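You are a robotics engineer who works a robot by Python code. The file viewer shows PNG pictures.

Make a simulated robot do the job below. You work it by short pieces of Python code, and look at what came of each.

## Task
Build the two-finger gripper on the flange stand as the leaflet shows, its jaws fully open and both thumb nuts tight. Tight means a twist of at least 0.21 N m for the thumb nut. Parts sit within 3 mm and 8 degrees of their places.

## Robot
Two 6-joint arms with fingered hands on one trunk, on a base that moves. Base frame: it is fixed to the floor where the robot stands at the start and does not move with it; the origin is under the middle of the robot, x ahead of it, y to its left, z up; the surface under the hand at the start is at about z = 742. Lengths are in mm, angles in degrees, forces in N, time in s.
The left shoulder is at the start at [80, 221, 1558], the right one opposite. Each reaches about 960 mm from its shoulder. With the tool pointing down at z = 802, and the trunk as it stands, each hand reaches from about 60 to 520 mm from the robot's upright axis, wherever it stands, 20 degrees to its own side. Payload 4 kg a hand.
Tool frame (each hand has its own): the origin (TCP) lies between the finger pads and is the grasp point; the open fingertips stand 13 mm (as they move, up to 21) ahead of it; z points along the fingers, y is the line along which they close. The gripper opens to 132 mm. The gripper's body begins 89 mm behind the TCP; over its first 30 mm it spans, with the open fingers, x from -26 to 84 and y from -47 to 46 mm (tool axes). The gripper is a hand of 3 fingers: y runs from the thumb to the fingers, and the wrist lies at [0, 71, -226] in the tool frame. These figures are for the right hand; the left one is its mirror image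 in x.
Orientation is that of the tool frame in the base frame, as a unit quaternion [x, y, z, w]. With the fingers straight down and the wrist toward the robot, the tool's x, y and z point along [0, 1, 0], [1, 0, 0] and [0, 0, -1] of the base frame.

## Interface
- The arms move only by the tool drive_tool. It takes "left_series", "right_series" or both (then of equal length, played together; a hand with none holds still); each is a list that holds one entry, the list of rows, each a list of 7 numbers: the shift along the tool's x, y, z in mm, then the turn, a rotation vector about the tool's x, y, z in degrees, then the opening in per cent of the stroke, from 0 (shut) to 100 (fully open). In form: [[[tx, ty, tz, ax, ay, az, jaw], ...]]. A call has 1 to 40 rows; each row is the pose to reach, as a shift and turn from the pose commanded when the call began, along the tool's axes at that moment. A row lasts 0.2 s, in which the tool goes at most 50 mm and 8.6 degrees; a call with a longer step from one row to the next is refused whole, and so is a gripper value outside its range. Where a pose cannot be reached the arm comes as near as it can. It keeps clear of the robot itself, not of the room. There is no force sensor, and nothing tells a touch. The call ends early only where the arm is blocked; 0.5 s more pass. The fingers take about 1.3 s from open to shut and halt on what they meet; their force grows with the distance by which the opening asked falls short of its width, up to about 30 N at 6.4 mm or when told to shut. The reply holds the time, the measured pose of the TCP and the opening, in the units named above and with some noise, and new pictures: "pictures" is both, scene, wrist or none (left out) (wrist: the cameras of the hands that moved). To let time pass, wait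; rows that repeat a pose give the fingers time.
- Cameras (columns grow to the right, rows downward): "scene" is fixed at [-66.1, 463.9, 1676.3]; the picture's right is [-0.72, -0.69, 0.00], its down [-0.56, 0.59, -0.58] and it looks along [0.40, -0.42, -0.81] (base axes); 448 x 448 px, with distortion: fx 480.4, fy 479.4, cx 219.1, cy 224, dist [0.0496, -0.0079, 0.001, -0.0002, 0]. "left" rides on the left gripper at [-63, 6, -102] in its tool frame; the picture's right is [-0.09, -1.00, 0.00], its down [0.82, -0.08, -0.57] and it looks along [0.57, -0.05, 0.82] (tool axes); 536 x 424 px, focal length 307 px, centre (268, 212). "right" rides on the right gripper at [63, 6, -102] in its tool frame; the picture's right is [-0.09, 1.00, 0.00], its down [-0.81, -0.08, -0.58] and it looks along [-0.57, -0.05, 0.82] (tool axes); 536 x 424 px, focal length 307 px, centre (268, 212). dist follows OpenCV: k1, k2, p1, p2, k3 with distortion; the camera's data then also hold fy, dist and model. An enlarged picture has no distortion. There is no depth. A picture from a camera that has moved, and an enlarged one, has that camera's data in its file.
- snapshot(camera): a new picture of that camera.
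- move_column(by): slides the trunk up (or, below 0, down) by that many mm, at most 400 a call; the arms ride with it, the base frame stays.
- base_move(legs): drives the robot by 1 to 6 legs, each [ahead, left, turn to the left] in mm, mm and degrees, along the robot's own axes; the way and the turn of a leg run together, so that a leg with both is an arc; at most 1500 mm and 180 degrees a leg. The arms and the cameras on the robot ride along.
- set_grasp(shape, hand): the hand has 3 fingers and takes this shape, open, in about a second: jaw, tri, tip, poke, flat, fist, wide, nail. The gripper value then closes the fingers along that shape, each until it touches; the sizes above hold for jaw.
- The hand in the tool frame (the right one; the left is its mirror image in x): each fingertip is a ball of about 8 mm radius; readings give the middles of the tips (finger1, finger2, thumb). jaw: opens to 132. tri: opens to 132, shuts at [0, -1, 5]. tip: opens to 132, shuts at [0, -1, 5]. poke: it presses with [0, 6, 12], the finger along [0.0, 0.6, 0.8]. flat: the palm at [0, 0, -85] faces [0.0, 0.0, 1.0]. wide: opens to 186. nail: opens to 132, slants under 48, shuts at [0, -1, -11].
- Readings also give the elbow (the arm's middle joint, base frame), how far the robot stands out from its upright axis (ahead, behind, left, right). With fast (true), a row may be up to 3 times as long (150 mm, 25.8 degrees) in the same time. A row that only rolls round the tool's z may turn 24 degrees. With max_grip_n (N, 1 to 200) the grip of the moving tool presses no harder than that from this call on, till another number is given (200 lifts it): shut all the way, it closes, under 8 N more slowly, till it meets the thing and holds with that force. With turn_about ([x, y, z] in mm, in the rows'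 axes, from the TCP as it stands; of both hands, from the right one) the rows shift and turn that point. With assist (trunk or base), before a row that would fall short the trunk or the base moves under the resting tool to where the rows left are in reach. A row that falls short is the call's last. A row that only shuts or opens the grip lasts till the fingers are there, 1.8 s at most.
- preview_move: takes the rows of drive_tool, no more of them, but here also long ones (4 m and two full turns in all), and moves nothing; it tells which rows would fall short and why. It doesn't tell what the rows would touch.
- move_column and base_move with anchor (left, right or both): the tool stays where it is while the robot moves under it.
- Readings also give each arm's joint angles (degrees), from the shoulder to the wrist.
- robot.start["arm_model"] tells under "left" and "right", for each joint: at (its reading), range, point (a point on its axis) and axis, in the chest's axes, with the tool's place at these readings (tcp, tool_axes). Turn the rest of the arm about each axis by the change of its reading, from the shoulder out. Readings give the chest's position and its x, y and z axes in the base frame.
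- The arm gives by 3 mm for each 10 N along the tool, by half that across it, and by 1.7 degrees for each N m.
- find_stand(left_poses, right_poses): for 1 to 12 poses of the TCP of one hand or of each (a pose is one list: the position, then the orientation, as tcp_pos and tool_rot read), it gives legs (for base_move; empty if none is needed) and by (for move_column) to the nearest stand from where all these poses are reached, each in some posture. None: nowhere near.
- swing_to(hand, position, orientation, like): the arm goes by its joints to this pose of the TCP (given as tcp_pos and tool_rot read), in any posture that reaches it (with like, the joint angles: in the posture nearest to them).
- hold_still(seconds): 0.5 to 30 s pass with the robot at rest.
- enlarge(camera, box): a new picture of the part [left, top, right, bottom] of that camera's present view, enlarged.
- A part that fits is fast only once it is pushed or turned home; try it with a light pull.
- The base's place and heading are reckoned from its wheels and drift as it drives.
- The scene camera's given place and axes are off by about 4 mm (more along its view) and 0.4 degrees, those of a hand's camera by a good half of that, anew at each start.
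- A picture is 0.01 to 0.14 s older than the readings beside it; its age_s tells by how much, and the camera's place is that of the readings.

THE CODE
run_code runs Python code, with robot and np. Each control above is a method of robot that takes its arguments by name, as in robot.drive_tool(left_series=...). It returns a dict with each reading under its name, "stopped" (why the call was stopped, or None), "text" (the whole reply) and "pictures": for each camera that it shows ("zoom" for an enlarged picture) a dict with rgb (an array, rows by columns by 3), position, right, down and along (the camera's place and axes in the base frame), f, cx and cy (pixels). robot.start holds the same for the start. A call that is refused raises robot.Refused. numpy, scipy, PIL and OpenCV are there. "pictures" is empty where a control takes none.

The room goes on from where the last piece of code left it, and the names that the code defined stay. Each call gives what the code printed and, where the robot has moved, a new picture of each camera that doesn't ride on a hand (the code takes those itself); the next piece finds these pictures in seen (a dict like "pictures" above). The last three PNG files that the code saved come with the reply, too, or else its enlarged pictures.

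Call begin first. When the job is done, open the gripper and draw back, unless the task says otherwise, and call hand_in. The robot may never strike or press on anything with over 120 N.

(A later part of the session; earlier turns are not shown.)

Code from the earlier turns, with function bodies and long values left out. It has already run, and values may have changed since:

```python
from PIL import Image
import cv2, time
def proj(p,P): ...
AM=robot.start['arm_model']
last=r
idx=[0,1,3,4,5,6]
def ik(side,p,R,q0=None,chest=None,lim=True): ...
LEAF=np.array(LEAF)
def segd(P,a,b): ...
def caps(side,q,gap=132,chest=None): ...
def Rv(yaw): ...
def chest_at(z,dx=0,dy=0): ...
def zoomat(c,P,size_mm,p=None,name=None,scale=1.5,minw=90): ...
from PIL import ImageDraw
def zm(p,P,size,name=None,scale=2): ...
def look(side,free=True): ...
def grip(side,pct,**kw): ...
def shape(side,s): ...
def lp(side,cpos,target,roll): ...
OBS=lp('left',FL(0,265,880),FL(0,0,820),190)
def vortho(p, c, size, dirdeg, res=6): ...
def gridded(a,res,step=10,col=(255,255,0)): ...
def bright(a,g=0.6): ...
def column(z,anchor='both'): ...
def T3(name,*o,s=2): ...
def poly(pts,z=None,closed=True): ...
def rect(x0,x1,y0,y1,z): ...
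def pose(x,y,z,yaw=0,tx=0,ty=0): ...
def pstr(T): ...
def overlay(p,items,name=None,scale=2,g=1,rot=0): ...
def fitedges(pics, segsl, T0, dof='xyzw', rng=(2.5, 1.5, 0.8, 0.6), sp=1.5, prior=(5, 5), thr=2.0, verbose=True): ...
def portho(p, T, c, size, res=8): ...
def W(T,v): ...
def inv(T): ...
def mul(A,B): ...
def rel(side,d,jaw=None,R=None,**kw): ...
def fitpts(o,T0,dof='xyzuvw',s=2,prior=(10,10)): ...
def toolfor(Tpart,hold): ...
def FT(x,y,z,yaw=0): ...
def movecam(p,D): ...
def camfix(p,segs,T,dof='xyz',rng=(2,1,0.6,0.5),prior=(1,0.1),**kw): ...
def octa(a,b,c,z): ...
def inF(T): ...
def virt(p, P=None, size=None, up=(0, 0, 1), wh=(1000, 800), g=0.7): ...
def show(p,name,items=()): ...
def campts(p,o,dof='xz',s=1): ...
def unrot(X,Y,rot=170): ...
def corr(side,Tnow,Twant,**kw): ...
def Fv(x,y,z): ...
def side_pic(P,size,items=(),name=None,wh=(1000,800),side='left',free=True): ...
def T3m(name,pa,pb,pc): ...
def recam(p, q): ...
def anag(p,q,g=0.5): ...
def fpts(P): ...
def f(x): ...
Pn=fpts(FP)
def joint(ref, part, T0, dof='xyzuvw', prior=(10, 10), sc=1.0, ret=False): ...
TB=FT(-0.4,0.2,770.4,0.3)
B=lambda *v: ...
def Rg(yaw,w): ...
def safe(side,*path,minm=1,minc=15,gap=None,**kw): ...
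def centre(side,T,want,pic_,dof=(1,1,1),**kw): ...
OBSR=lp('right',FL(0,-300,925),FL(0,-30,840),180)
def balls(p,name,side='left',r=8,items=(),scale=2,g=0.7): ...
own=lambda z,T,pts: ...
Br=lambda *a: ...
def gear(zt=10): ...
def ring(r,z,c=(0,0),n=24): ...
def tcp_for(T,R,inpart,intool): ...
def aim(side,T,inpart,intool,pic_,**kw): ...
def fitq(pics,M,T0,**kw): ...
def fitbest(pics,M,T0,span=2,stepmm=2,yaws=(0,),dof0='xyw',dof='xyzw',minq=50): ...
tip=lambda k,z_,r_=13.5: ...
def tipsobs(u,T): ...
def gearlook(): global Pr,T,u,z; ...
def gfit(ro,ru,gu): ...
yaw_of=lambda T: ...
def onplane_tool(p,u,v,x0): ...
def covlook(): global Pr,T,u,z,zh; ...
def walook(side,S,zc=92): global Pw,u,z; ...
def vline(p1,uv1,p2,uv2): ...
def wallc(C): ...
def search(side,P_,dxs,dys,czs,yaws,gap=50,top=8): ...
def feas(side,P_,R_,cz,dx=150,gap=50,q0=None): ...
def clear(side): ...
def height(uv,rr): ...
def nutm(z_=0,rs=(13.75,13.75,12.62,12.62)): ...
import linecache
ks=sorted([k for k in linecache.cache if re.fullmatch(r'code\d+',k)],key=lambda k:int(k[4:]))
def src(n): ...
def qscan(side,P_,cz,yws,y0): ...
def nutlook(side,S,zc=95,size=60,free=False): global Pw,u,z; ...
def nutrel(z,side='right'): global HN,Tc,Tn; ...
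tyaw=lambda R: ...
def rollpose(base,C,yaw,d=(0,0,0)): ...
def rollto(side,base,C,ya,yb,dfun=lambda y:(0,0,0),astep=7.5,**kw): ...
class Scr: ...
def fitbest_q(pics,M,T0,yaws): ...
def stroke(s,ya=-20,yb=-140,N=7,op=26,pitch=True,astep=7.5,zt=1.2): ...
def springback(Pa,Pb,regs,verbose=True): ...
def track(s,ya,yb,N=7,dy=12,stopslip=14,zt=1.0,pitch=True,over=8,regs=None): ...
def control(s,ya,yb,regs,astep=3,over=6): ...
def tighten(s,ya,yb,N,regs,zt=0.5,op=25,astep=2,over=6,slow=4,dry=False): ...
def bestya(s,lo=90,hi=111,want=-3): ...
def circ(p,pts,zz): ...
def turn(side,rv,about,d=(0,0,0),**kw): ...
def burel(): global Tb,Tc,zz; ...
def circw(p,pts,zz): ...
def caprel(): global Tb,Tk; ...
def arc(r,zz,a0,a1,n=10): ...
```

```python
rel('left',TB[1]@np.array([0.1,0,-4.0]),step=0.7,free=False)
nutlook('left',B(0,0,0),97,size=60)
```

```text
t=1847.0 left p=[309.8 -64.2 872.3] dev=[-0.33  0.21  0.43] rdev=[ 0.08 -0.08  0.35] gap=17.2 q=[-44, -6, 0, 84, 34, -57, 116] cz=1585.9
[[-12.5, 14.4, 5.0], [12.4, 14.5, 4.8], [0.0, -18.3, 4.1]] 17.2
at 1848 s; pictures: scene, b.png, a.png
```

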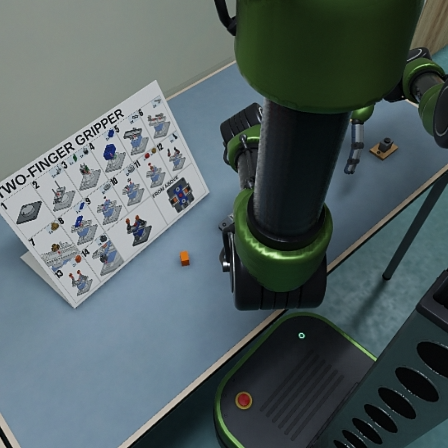

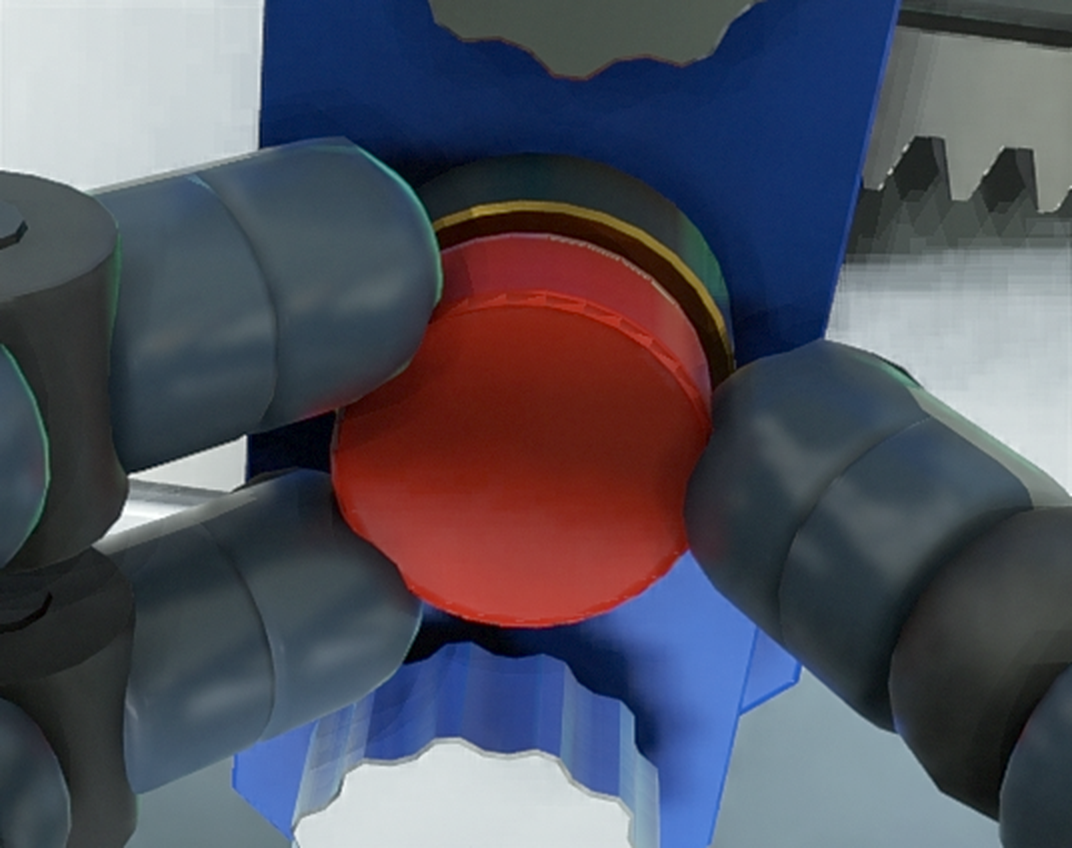

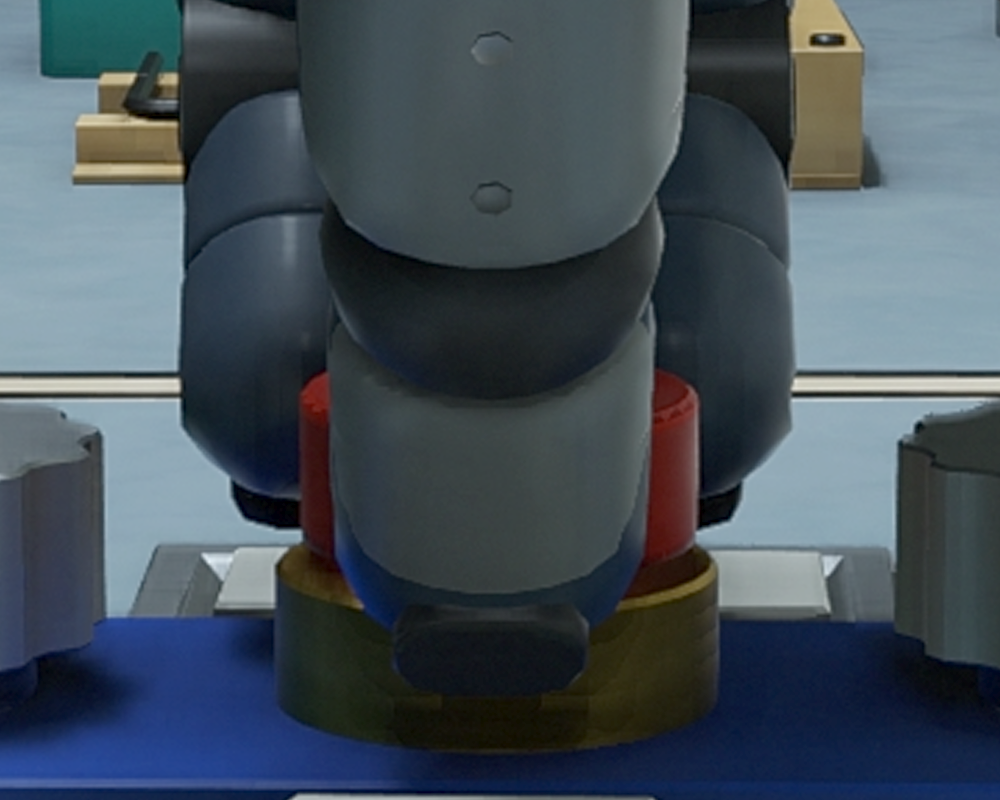

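```python
rel('left',(0,0,-2.6),step=0.7,free=False)
u=side_pic(B(0,0,97),60,[],'c.png',side='right')
grip('left',22)
rel('left',(0,0,30),step=8,free=False)
u=side_pic(B(0,0,97),60,[],'a.png',side='right')
```

```text
t=1849.1 left p=[309.8 -64.1 868.9] dev=[-0.33  0.31 -0.37] rdev=[ 0.08 -0.19  0.24] gap=17.2 q=[-44, -6, 0, 83, 34, -57, 115] cz=1585.9
 grip 22 gap 28.6 [[-11.7, 22.2, 5.1], [11.9, 21.8, 4.8], [0.0, -23.6, 3.6]] 
t=1852.2 left p=[309.7 -63.5 898.6] dev=[-0.43  0.91 -0.67] rdev=[ 0.2  -0.08  0.24] gap=28.6 q=[-44, -8, 0, 90, 33, -61, 119] cz=1585.9
at 1853 s; pictures: scene, c.png, a.png
```

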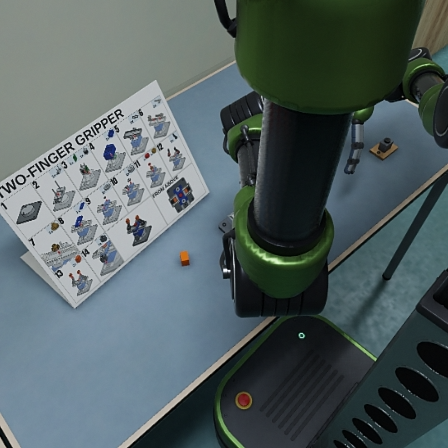

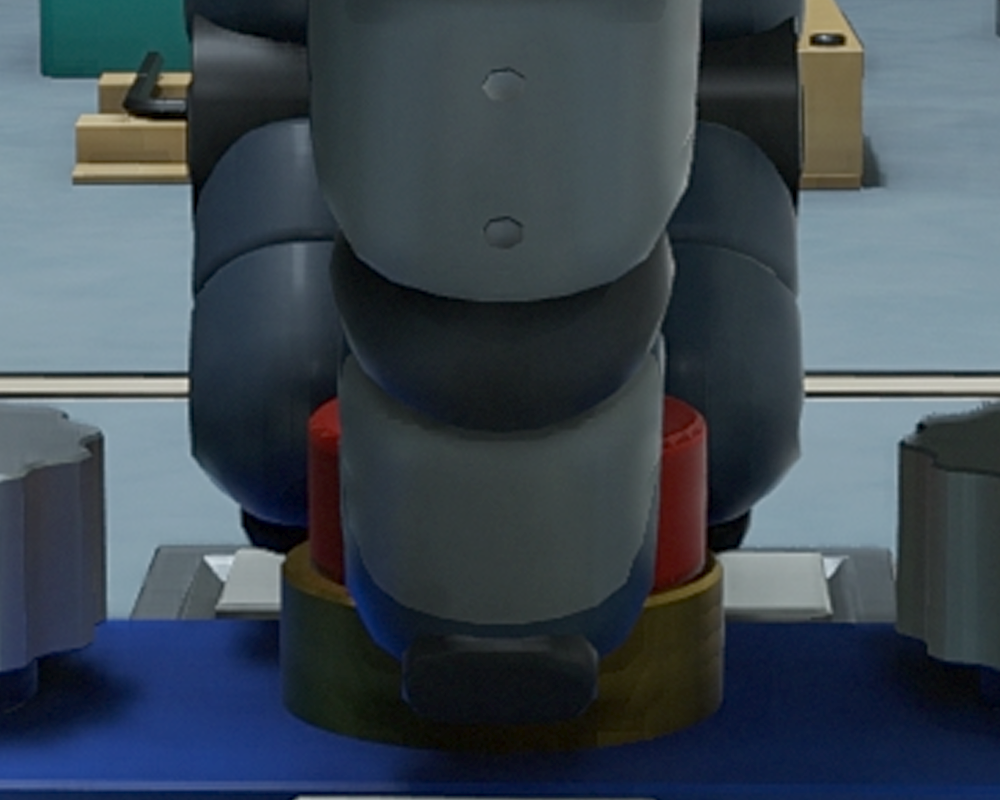

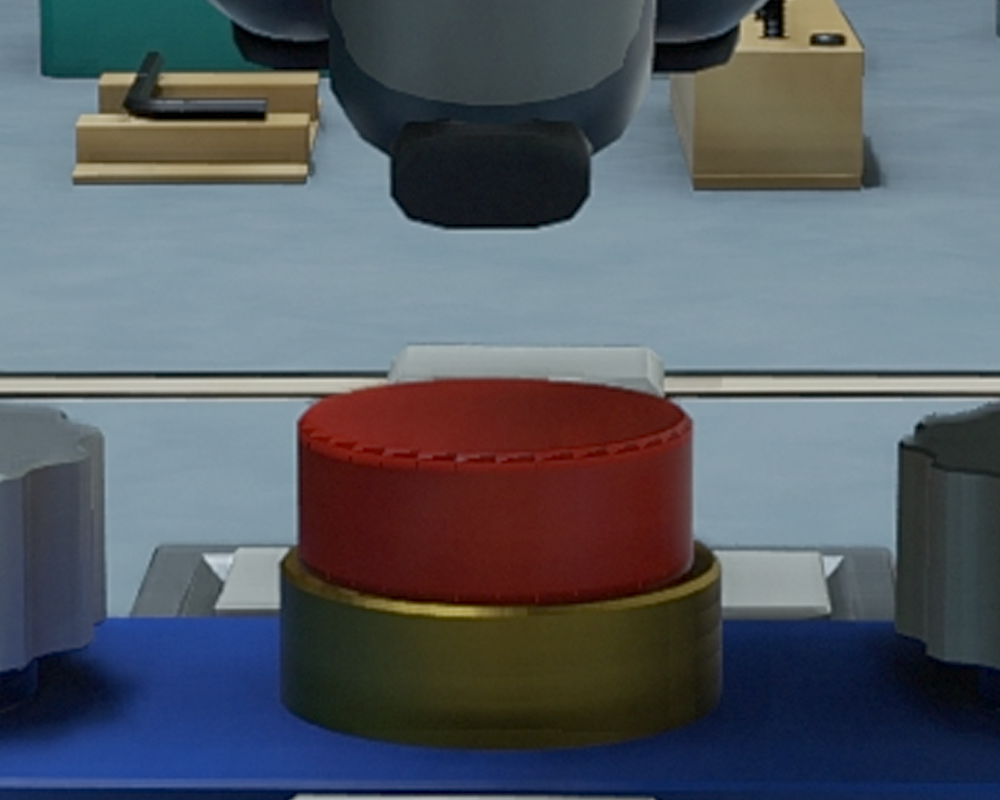

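```python
rel('left',(0,0,10),quiet=True); shape('left','poke')
Rp=Rv(85); top=B(0.4,1.5,96.5)
safe('left',(top+[0,0,10]-Rp@np.array([-0.9,6,13.]),Rp),step=8,gap=40)
nutlook('left',B(0,0,0),103,size=70)
```

```text
poke 0.0 [[-12.0, 13.6, -19.6], [12.1, 14.2, -19.9], [-0.3, 25.8, -11.4]]
t=1856.2 left p=[311.6 -70.1 889.6] dev=[ 1.58 -1.3  -0.3 ] rdev=[ 0.34 -0.01 -0.04] gap=0.0 q=[-44, -7, 0, 87, 36, -59, 115] cz=1585.9
[[-11.8, 15.0, -21.8], [11.3, 13.8, -21.7], [-0.1, 26.9, -13.4]] 0.0
at 1857 s; pictures: scene, b.png, a.png
```

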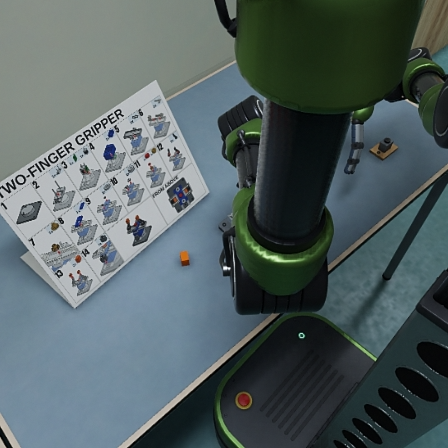

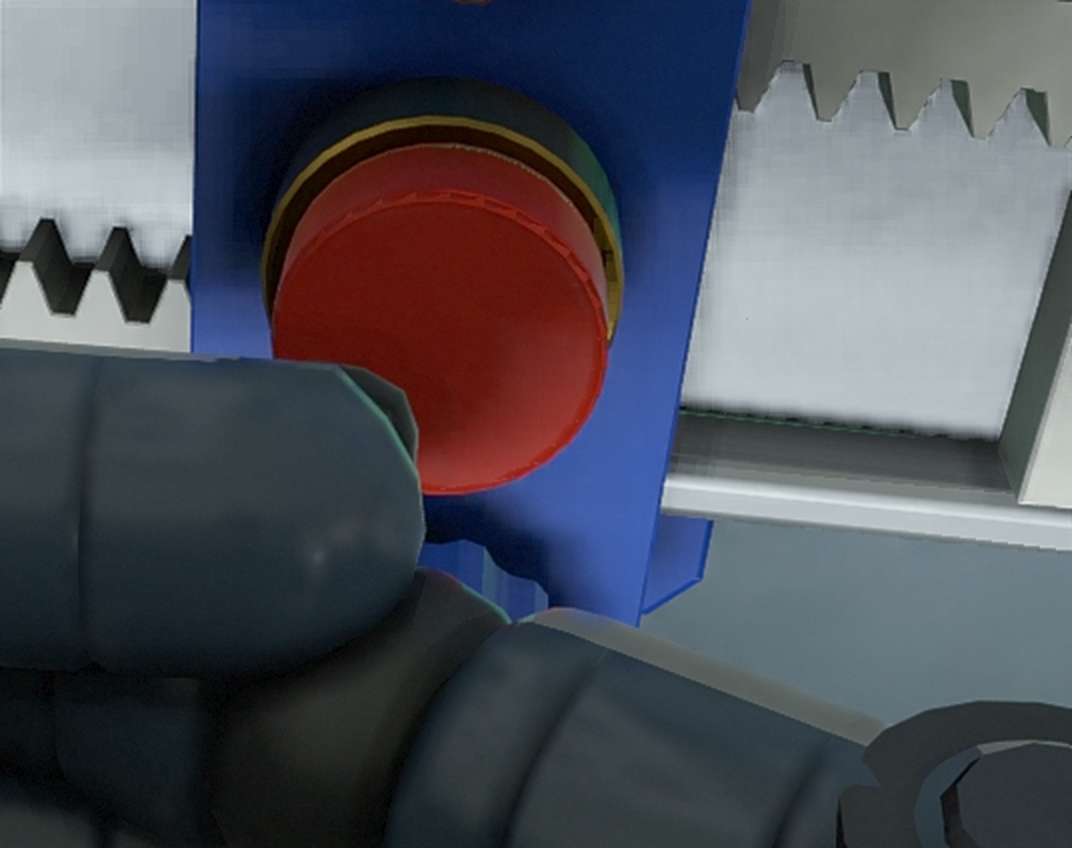

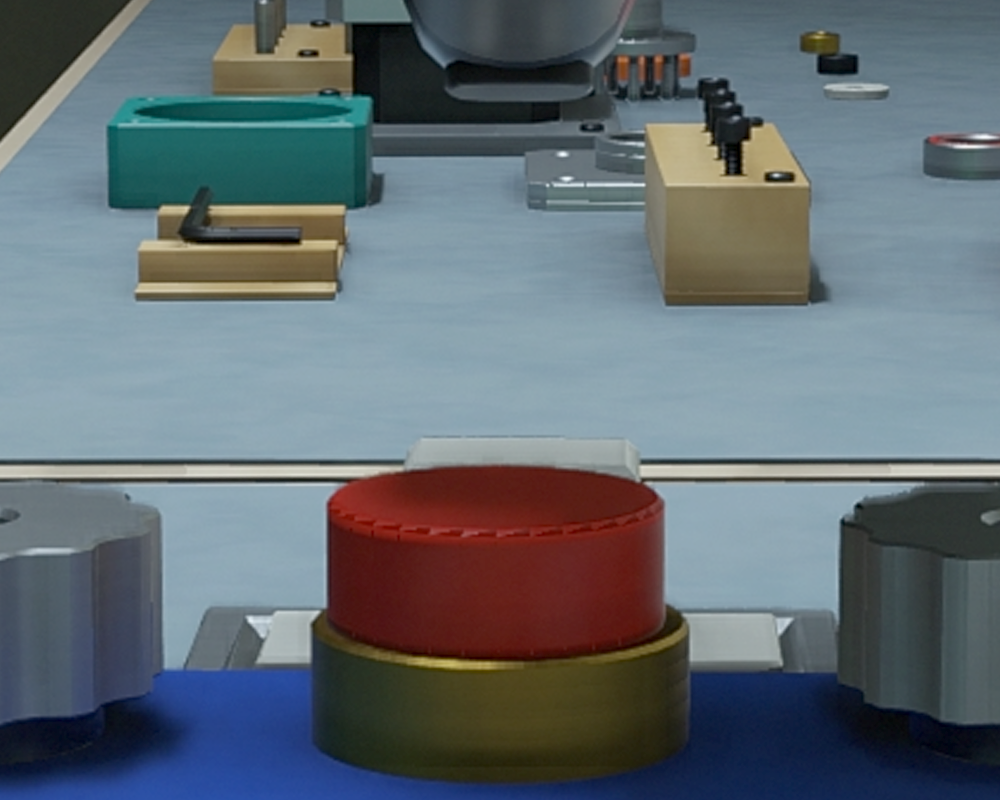

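```python
rel('left',(0,0,20),step=10,quiet=True); shape('left','jaw'); grip('left',0,max_grip_n=10)
safe('left',(top+[0,0,8]-Rp@np.array([-0.9,-3,15.]),Rp),step=8,gap=10)
nutlook('left',B(0,0,0),103,size=70)
```

```text
jaw 131.4 [[-12.2, 72.4, 5.9], [12.4, 69.5, 7.1], [0.2, -69.9, 6.1]]
 grip 0 gap 0.4 [[-12.0, 2.7, 4.0], [12.4, 2.8, 4.3], [-0.3, -4.3, 3.4]] 
t=1865.4 left p=[312.5 -59.6 887.8] dev=[ 1.7   0.24 -2.1 ] rdev=[ 0.23  0.1  -0.04] gap=0.4 q=[-42, -8, 0, 88, 36, -59, 114] cz=1585.9
[[-12.0, 2.7, 4.0], [11.9, 3.1, 5.3], [-0.3, -4.3, 3.4]] 0.4
at 1870 s; pictures: scene, b.png, a.png
```

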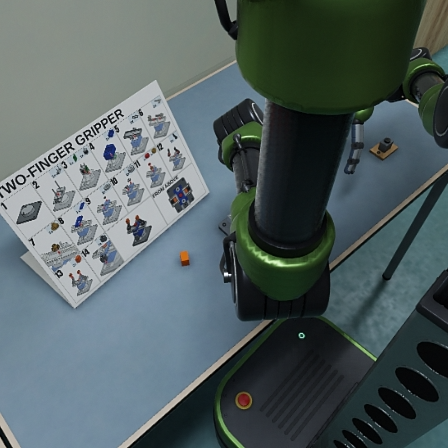

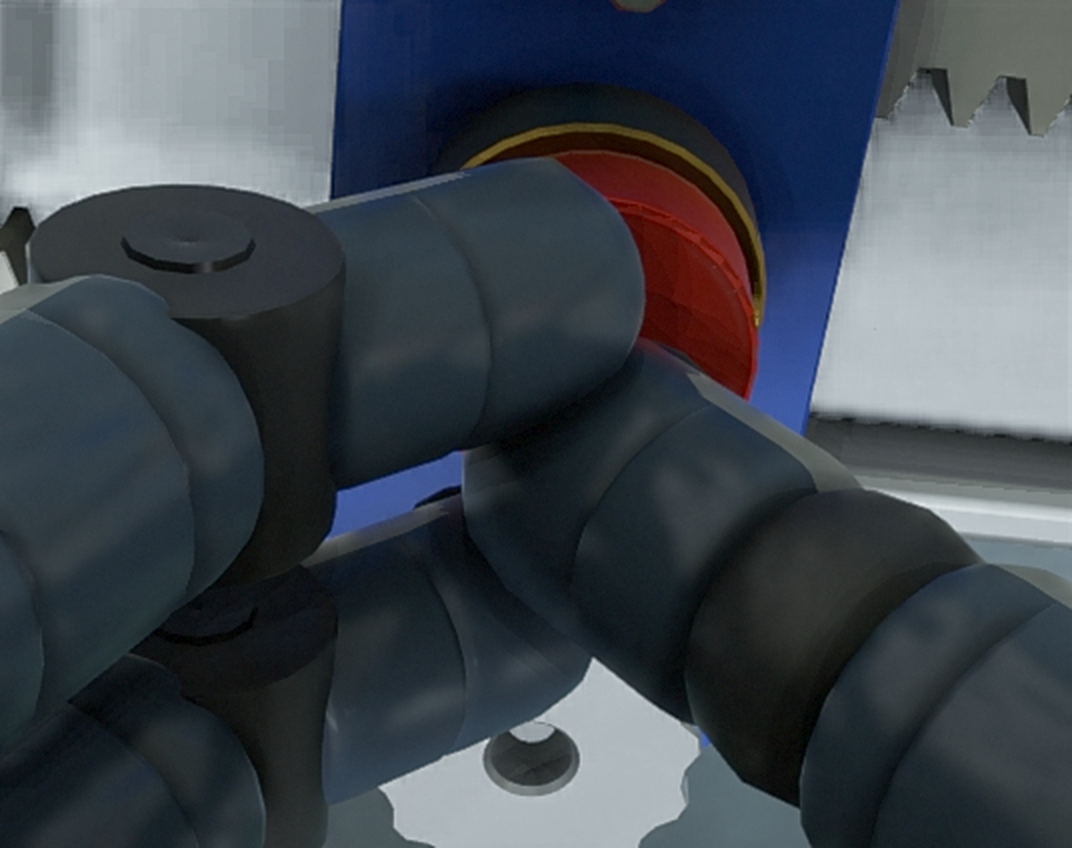

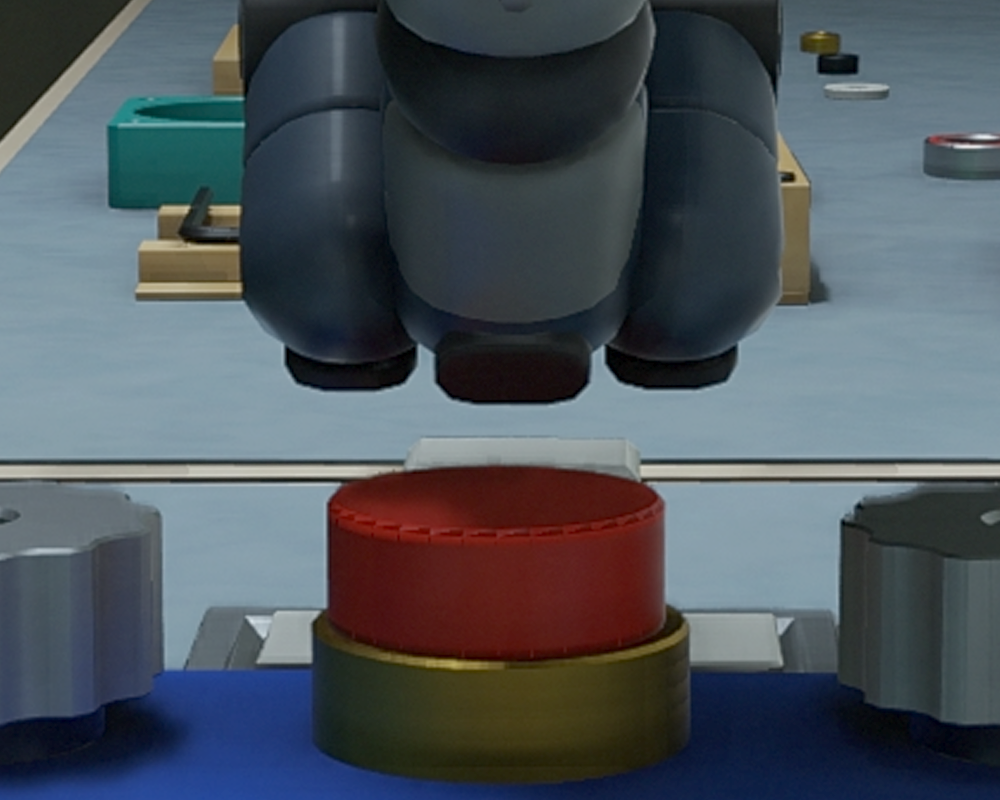

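```python
rel('left',TB[1]@np.array([-1.0,-2.5,-3]),step=2,free=False,quiet=True)
rel('left',(0,0,-6.6),step=1,free=False)
u=side_pic(B(0,0,103),70,[],'c.png',side='right')
rel('left',(0,0,40),step=8,free=False)
u=side_pic(B(0,0,103),70,[],'a.png',side='right')
```

```text
t=1875.2 left p=[309.2 -63.5 881.9] dev=[-0.9  -1.32  2.21] rdev=[ 0.2   0.09 -0.04] gap=0.4 q=[-43, -8, 0, 86, 37, -58, 114] cz=1585.9
t=1877.2 left p=[309.8 -63.1 920.8] dev=[-0.3  -0.92  1.11] rdev=[ 0.19 -0.03 -0.04] gap=0.4 q=[-43, -9, 0, 95, 34, -63, 118] cz=1585.9
at 1879 s; pictures: scene, c.png, a.png
```

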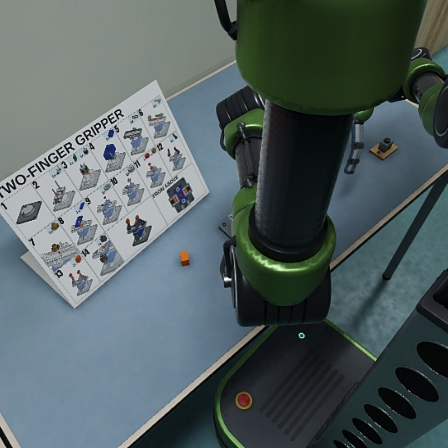

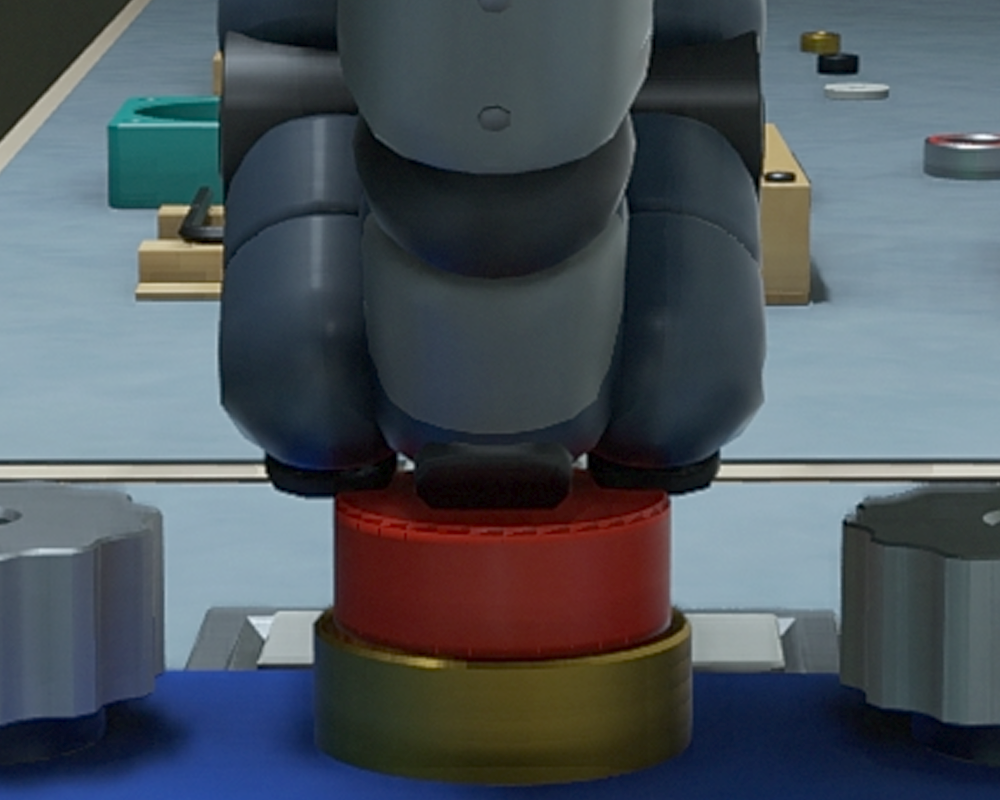

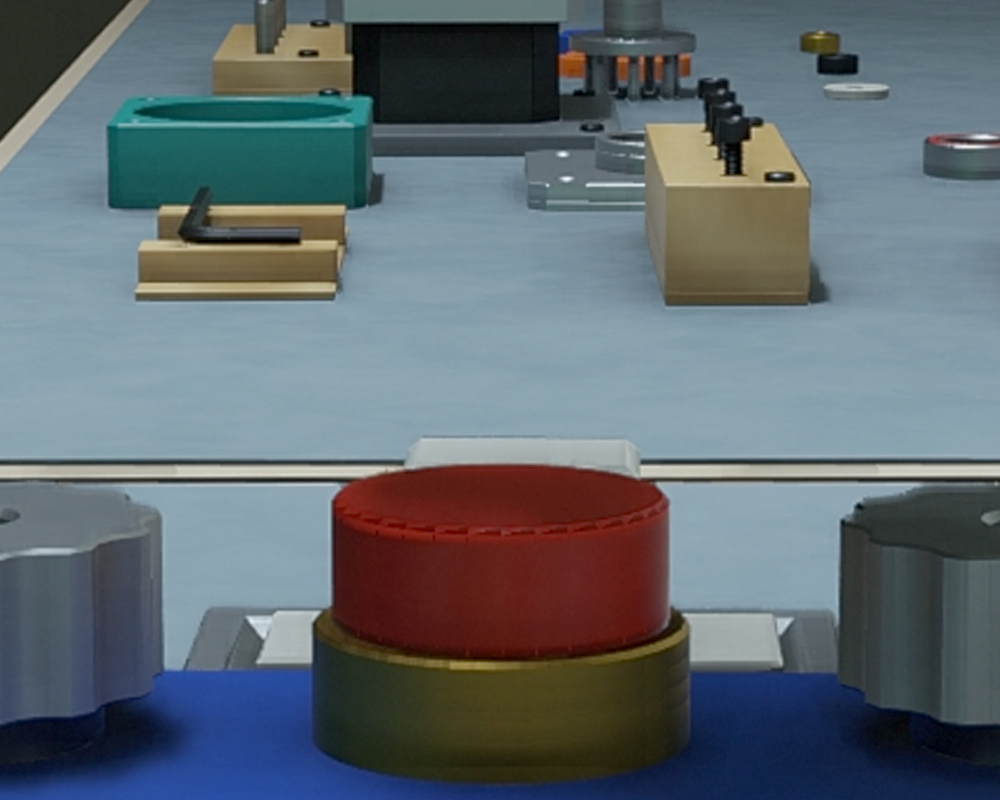

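```python
safe('left',((330,120,925),Rv(100)),gap=10); grip('left',60,max_grip_n=200)
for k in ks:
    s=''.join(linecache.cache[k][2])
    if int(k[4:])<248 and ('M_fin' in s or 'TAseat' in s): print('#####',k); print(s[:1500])
print(Pn)
```

```text
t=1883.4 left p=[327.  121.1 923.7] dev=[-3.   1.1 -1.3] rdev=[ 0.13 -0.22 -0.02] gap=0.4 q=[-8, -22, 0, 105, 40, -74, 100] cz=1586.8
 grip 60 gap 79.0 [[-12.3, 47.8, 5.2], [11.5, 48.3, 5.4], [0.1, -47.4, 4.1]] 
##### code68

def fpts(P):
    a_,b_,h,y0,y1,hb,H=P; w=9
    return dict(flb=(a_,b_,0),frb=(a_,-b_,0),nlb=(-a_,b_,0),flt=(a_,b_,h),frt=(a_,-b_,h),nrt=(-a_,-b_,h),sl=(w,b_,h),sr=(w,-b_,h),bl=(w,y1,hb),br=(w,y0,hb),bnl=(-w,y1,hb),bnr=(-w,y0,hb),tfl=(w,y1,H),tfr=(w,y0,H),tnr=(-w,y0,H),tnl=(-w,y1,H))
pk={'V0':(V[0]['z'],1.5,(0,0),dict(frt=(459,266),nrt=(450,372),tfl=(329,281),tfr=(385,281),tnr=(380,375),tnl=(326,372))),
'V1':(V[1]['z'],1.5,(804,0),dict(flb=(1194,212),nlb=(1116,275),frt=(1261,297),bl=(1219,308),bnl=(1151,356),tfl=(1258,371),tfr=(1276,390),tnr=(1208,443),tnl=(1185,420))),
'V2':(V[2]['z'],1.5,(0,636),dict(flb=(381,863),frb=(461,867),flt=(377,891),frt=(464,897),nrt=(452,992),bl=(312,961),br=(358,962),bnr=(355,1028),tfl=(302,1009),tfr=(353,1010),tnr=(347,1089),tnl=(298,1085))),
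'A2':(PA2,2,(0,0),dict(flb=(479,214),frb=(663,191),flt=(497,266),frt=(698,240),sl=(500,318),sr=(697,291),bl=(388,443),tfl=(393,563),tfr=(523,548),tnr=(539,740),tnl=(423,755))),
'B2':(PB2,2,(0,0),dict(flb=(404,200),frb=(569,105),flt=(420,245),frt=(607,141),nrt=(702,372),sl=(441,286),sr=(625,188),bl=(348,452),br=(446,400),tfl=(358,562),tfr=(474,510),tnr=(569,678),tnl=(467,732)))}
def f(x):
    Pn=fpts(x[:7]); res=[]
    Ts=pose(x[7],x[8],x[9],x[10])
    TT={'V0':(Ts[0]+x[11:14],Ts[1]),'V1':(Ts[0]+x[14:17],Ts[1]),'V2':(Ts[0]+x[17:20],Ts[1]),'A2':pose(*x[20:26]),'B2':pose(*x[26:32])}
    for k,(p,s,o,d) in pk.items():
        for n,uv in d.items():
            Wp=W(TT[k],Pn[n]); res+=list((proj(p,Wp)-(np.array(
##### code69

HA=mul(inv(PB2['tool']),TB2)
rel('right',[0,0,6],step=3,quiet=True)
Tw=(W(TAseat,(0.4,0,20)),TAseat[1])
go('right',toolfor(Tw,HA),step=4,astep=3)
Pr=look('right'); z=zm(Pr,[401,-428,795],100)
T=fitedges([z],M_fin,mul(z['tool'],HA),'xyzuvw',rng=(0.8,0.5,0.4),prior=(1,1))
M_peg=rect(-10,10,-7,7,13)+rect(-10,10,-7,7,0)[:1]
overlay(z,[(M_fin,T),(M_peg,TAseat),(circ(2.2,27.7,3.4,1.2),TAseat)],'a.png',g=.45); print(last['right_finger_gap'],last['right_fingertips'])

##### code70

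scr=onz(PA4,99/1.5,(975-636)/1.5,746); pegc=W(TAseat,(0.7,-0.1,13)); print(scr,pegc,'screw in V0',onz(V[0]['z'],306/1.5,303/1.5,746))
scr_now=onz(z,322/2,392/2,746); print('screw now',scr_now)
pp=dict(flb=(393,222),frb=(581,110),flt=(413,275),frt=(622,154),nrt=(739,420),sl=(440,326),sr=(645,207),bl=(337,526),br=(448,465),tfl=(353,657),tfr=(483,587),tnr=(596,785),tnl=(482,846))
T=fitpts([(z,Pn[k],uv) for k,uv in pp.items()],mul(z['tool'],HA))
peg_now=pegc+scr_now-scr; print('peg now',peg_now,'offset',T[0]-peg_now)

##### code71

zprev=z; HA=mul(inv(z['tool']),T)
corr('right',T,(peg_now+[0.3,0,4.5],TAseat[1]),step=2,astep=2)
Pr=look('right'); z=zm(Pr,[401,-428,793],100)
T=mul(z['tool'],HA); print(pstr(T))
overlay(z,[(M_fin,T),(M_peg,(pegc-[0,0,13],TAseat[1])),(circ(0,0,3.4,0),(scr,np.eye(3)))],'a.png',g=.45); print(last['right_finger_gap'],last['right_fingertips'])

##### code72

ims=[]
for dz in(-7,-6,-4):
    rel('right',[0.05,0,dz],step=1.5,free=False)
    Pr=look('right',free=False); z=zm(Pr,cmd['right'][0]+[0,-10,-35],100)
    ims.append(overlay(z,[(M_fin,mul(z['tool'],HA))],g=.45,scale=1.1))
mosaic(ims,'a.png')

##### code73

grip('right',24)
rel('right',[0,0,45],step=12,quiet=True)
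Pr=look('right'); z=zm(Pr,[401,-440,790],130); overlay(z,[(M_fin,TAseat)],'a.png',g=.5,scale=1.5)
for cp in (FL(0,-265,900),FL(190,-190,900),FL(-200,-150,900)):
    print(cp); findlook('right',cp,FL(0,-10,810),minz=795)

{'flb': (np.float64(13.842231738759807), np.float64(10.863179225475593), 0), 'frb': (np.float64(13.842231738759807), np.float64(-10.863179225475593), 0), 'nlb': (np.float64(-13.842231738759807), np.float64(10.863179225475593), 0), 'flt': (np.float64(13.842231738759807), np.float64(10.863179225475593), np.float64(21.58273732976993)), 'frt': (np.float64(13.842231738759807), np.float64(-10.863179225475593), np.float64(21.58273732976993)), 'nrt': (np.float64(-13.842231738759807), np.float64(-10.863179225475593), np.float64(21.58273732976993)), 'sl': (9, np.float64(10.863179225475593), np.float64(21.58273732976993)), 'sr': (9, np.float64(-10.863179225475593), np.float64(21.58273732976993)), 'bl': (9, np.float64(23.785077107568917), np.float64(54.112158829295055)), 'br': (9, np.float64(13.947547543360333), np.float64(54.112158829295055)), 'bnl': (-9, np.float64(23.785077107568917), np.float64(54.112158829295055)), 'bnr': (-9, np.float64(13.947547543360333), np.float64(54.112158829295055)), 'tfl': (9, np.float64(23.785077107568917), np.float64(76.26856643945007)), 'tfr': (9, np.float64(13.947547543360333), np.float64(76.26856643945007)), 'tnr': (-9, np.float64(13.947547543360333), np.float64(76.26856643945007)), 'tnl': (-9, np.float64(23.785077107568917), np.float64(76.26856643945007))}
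at 1885 s; pictures: scene
```

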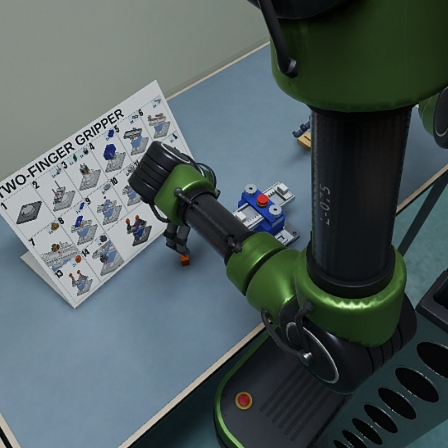

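```python
grip('left',100)
safe('left',((330,150,905),Rv(105)),(OBS[0]+[0,20,40],OBS[1]),OBS)
b0=np.array([464.8,346.4,742]); ex=np.array([478.2,-76.6,742])-b0; ey=np.array([143,4,270.])
def panel(w0,w1,s0,s1,n=520,cam='scene'):
    c=b0+ex*(w0+w1)/2+ey*(s0+s1)/2; zz=zoomat(cam,c,120,None)
    g=(np.arange(n)+.5)/n; P=b0+ex*(w0+(w1-w0)*g)[None,:,None]+ey*(s1-(s1-s0)*g)[:,None,None]
    uv=np.array([proj(zz,p) for p in P.reshape(-1,3)]).reshape(n,n,2)-.5
    return cv2.remap(np.ascontiguousarray(zz['rgb']),uv[...,0].astype('f'),uv[...,1].astype('f'),cv2.INTER_CUBIC)
ims=[panel(0.80,1.0,0.29,0.60,400),panel(0.0,0.2,0.01,0.32,400),panel(0.17,0.37,0.01,0.32,400),panel(0.42,0.64,0.01,0.32,400),panel(0.70,0.93,0.01,0.32,400),panel(0.64,0.84,0.29,0.60,400)]
Image.fromarray(np.vstack([np.hstack(ims[:3]),np.hstack(ims[3:])])).resize((1500,1000),Image.LANCZOS).save('a.png')
```

```text
grip 100 gap 130.8 [[-12.1, 73.0, 5.5], [11.8, 74.0, 5.6], [-0.5, -75.5, 4.5]] 
t=1889.2 left p=[327.2  87.1 846.9] dev=[ 1.49  2.97 -0.72] rdev=[0.06 0.03 0.08] gap=130.9 q=[11, -20, 0, 75, 87, -49, 109] cz=1586.8
at 1889 s; pictures: scene, a.png
```

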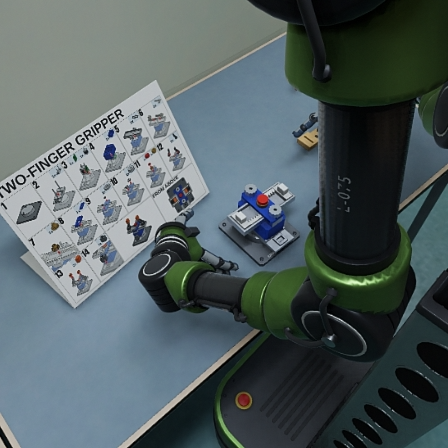

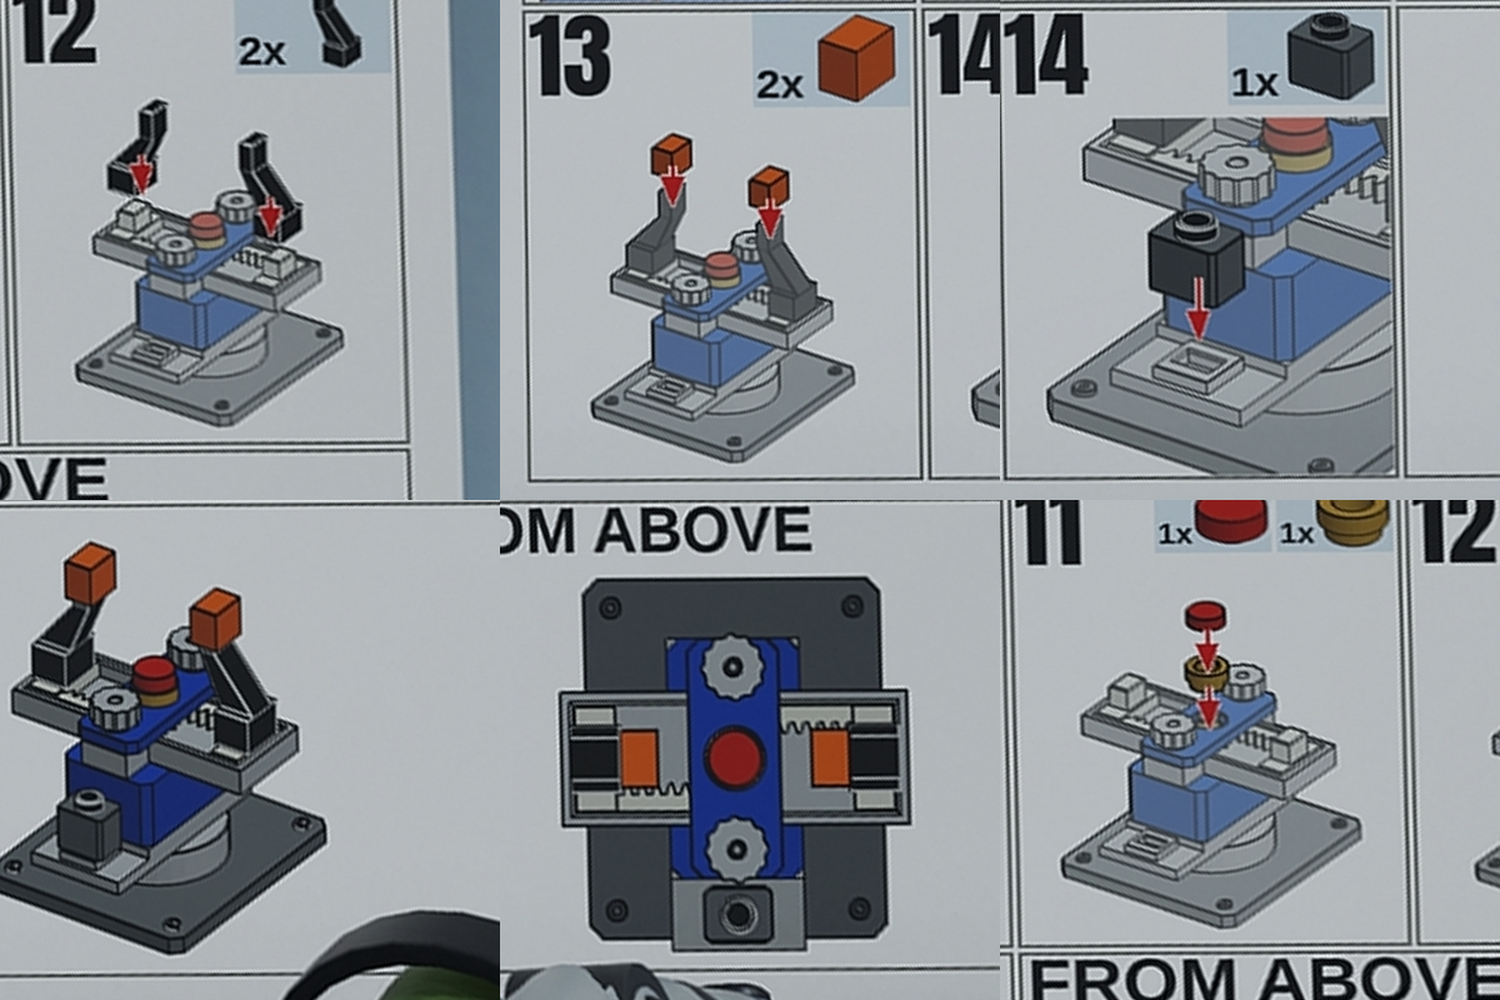

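```python
def qpath(side,wps,cz,q0,n=6,gap=40):
    rg=np.array(AM[side]['range']); ch=chest_at(cz,0,0); q=np.array(q0,float)
    for (P_,yw) in wps:
        q,e=ik(side,np.array(P_,float),Rv(yw),q,ch,lim=False); m=np.minimum(q-rg[:,0],rg[:,1]-q)[idx].min(); C=caps(side,q,gap,ch)
        print('  ',np.round(P_),yw,np.round(q).astype(int).tolist(),'m',round(m),'leaf',round(min(segd(LEAF,a,b)-r_ for a,b,r_ in C)),'e',round(e,1))
    return q
q0=[40,10,0,60,40,-80,80]
for cz in (1540,1500,1460):
    print(cz); qpath('right',[((394,-495,764),-95),((399,-434,764),-95),((247,-502,775),-95),((247,-502,775),-185),((575,-540,765),-140)],cz,q0)
print('rotate')
for P_ in ((420,-300,850),(470,-260,850),(480,-230,900)):
    q=qpath('right',[(P_,y) for y in range(-95,86,20)],1587,[10,0,0,80,40,-80,90])
qpath('right',[((440,-200,900),85),((380,-100,910),85),(B(0,61.5,135),85),(B(0,61.5,92),85)],1587,q)
```

```text
1540
   [ 394 -495  764] -95 [49, 33, 0, 16, 28, -80, 33] m 14 leaf 373 e 0.0
   [ 399 -434  764] -95 [43, 17, 0, 43, 31, -87, 43] m 28 leaf 313 e 0.0
   [ 247 -502  775] -95 [66, 8, 0, 57, 19, -101, 27] m 14 leaf 435 e 0.0
   [ 247 -502  775] -185 [71, -7, 0, 75, 44, -58, 93] m 36 leaf 454 e 0.0
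   [ 575 -540  765] -140 [39, 38, 0, 12, 54, -46, 63] m 10 leaf 378 e 59.2
1500
   [ 394 -495  764] -95 [49, 20, 0, 46, 28, -95, 42] m 20 leaf 373 e 0.0
   [ 399 -434  764] -95 [43, 12, 0, 58, 31, -96, 49] m 19 leaf 313 e 0.0
   [ 247 -502  775] -95 [66, 5, 0, 69, 19, -109, 30] m 6 leaf 435 e 0.0
   [ 247 -502  775] -185 [71, -10, 0, 85, 41, -63, 99] m 36 leaf 454 e 0.0
   [ 575 -540  765] -140 [39, 41, 0, 12, 51, -51, 68] m 10 leaf 391 e 36.4
1460
   [ 394 -495  764] -95 [49, 16, 0, 59, 29, -104, 46] m 11 leaf 373 e 0.0
   [ 399 -434  764] -95 [43, 9, 0, 69, 32, -103, 53] m 12 leaf 313 e 0.0
   [ 247 -502  775] -95 [66, 3, 0, 79, 21, -116, 33] m -1 leaf 435 e 0.0
   [ 247 -502  775] -185 [71, -12, 0, 94, 39, -69, 104] m 36 leaf 454 e 0.0
   [ 575 -540  765] -140 [40, 44, 0, 12, 48, -56, 72] m 10 leaf 404 e 15.8
rotate
   [ 420 -300  850] -95 [25, 2, 0, 70, 37, -89, 64] m 26 leaf 200 e 0.0
   [ 420 -300  850] -75 [23, 6, 0, 66, 31, -98, 49] m 17 leaf 209 e 0.0
   [ 420 -300  850] -55 [20, 9, 0, 62, 22, -104, 34] m 11 leaf 193 e 0.0
   [ 420 -300  850] -35 [17, 11, 0, 60, 12, -109, 18] m 6 leaf 185 e 0.0
   [ 420 -300  850] -15 [14, 11, 0, 59, 1, -110, 1] m 5 leaf 185 e 0.0
   [ 420 -300  850] 5 [10, 11, 0, 59, -10, -109, -15] m 6 leaf 195 e 0.0
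   [ 420 -300  850] 25 [7, 9, 0, 62, -21, -105, -32] m 10 leaf 179 e 0.0
   [ 420 -300  850] 45 [5, 6, 0, 65, -30, -99, -47] m 16 leaf 171 e 0.0
   [ 420 -300  850] 65 [3, 3, 0, 70, -36, -90, -62] m 25 leaf 174 e 0.0
   [ 420 -300  850] 85 [2, -1, 0, 74, -41, -79, -77] m 36 leaf 186 e 0.0
   [ 470 -260  850] -95 [16, 8, 0, 64, 39, -83, 69] m 32 leaf 144 e 0.0
   [ 470 -260  850] -75 [15, 12, 0, 58, 34, -92, 54] m 23 leaf 151 e 0.0
   [ 470 -260  850] -55 [13, 16, 0, 53, 26, -99, 39] m 16 leaf 139 e 0.0
   [ 470 -260  850] -35 [10, 19, 0, 48, 16, -104, 23] m 11 leaf 128 e 0.0
   [ 470 -260  850] -15 [8, 20, 0, 46, 5, -106, 7] m 9 leaf 127 e 0.0
   [ 470 -260  850] 5 [4, 20, 0, 46, -6, -106, -9] m 9 leaf 135 e 0.0
   [ 470 -260  850] 25 [2, 18, 0, 49, -17, -103, -25] m 12 leaf 121 e 0.0
   [ 470 -260  850] 45 [-1, 15, 0, 53, -27, -99, -41] m 16 leaf 112 e 0.0
   [ 470 -260  850] 65 [-3, 11, 0, 59, -35, -91, -56] m 24 leaf 114 e 0.0
   [ 470 -260  850] 85 [-4, 7, 0, 64, -40, -82, -71] m 33 leaf 127 e 0.0
   [ 480 -230  900] -95 [12, 5, 0, 76, 40, -87, 79] m 28 leaf 127 e 0.0
   [ 480 -230  900] -75 [11, 9, 0, 71, 36, -98, 63] m 17 leaf 134 e 0.0
   [ 480 -230  900] -55 [9, 12, 0, 66, 29, -107, 47] m 8 leaf 119 e 0.0
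   [ 480 -230  900] -35 [7, 15, 0, 62, 19, -113, 30] m 2 leaf 111 e 0.0
   [ 480 -230  900] -15 [4, 17, 0, 60, 8, -116, 12] m -1 leaf 114 e 0.0
   [ 480 -230  900] 5 [1, 17, 0, 60, -4, -117, -6] m -2 leaf 126 e 0.0
   [ 480 -230  900] 25 [-2, 16, 0, 62, -16, -114, -25] m 1 leaf 117 e 0.0
   [ 480 -230  900] 45 [-5, 13, 0, 65, -26, -109, -42] m 6 leaf 111 e 0.0
   [ 480 -230  900] 65 [-7, 10, 0, 69, -34, -101, -58] m 14 leaf 112 e 0.0
   [ 480 -230  900] 85 [-8, 6, 0, 74, -39, -91, -74] m 24 leaf 116 e 0.0
   [ 440 -200  900] 85 [-14, 1, 0, 81, -38, -95, -70] m 20 leaf 121 e 0.0
   [ 380 -100  910] 85 [-32, -2, 0, 86, -33, -107, -57] m 8 leaf 141 e 0.0
   [316.  -3. 905.] 85 [-50, 0, 0, 82, -24, -115, -39] m 0 leaf 193 e 0.0
   [316.  -3. 862.] 85 [-50, 2, 0, 72, -23, -108, -36] m 7 leaf 173 e 0.0
at 1889 s; pictures: none, as the robot has not moved
```

```python
safe('right',(OBSR[0]+[0,-10,25],OBSR[1]),((400,-270,880),Rv(-95)))
grip('right',17,max_grip_n=200)
safe('right',((450,-270,845),Rv(-60)),((450,-270,845),Rv(-5)),gap=25)
Pr=look('right'); Tt=Pr['tool']
Pl=look('left'); zz=zm(Pl,W(Tt,(0,0,-40)),190)
def profile(zz,Tt,x0,res=6):
    ys=(np.arange(140*res)+.5)/res-70; zs=(np.arange(130*res)+.5)/res-110
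    P=np.stack([np.full((len(zs),len(ys)),x0),np.tile(ys,(len(zs),1)),np.tile(zs[:,None],(1,len(ys)))],-1)@Tt[1].T+Tt[0]
    c=(P-zz['position'])@np.array([zz['right'],zz['down'],zz['along']]).T
    a=cv2.remap(np.ascontiguousarray(zz['rgb']),(c[...,0]/c[...,2]*zz['f']+zz['cx']-.5).astype('f'),(c[...,1]/c[...,2]*zz['f']+zz['cy']-.5).astype('f'),cv2.INTER_CUBIC)
    im=Image.fromarray(bright(a,0.6)); d=ImageDraw.Draw(im,'RGBA'); q=lambda y,z_:((y+70)*res,(z_+110)*res)
    for k in range(-70,71,10): d.line([q(k,-110),q(k,20)],fill=(255,255,0,50)); d.text(q(k,-110),str(k))
    for k in range(-110,21,10): d.line([q(-70,k),q(70,k)],fill=(255,255,0,50)); d.text(q(-70,k),str(k))
    out=[(-11,0),(11,0),(11,21.6),(23.8,54),(23.8,76.3),(14,76.3),(14,54),(-11,21.6),(-11,0)]
    for sg,col in((1,(255,0,0,255)),(-1,(0,255,0,255))): d.line([q(sg*y,4.5+16-h) for y,h in out],fill=col)
    return im
profile(zz,Tt,6).save('a.png'); print(last['right_fingertips'])
```

```text
t=1892.6 right p=[ 400.1 -269.1  878.8] dev=[ 0.1  0.9 -1.2] rdev=[ 0.35  0.21 -0.16] gap=131.5 q=[21, -5, 0, 84, 38, -92, 70] cz=1586.3
 grip 17 gap 20.3 [[11.6, 15.5, 4.1], [-11.6, 15.3, 4.4], [-0.2, -15.5, 1.9]] 
t=1898.1 right p=[ 451.3 -268.6  845.1] dev=[1.3 1.4 0.1] rdev=[ 0.18  0.48 -0.19] gap=22.3 q=[7, 16, 0, 51, -1, -108, -2] cz=1586.3
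[[12.3, 19.5, 4.9], [-12.3, 18.9, 4.7], [-0.5, -20.7, 4.2]]
at 1899 s; pictures: scene, a.png
```

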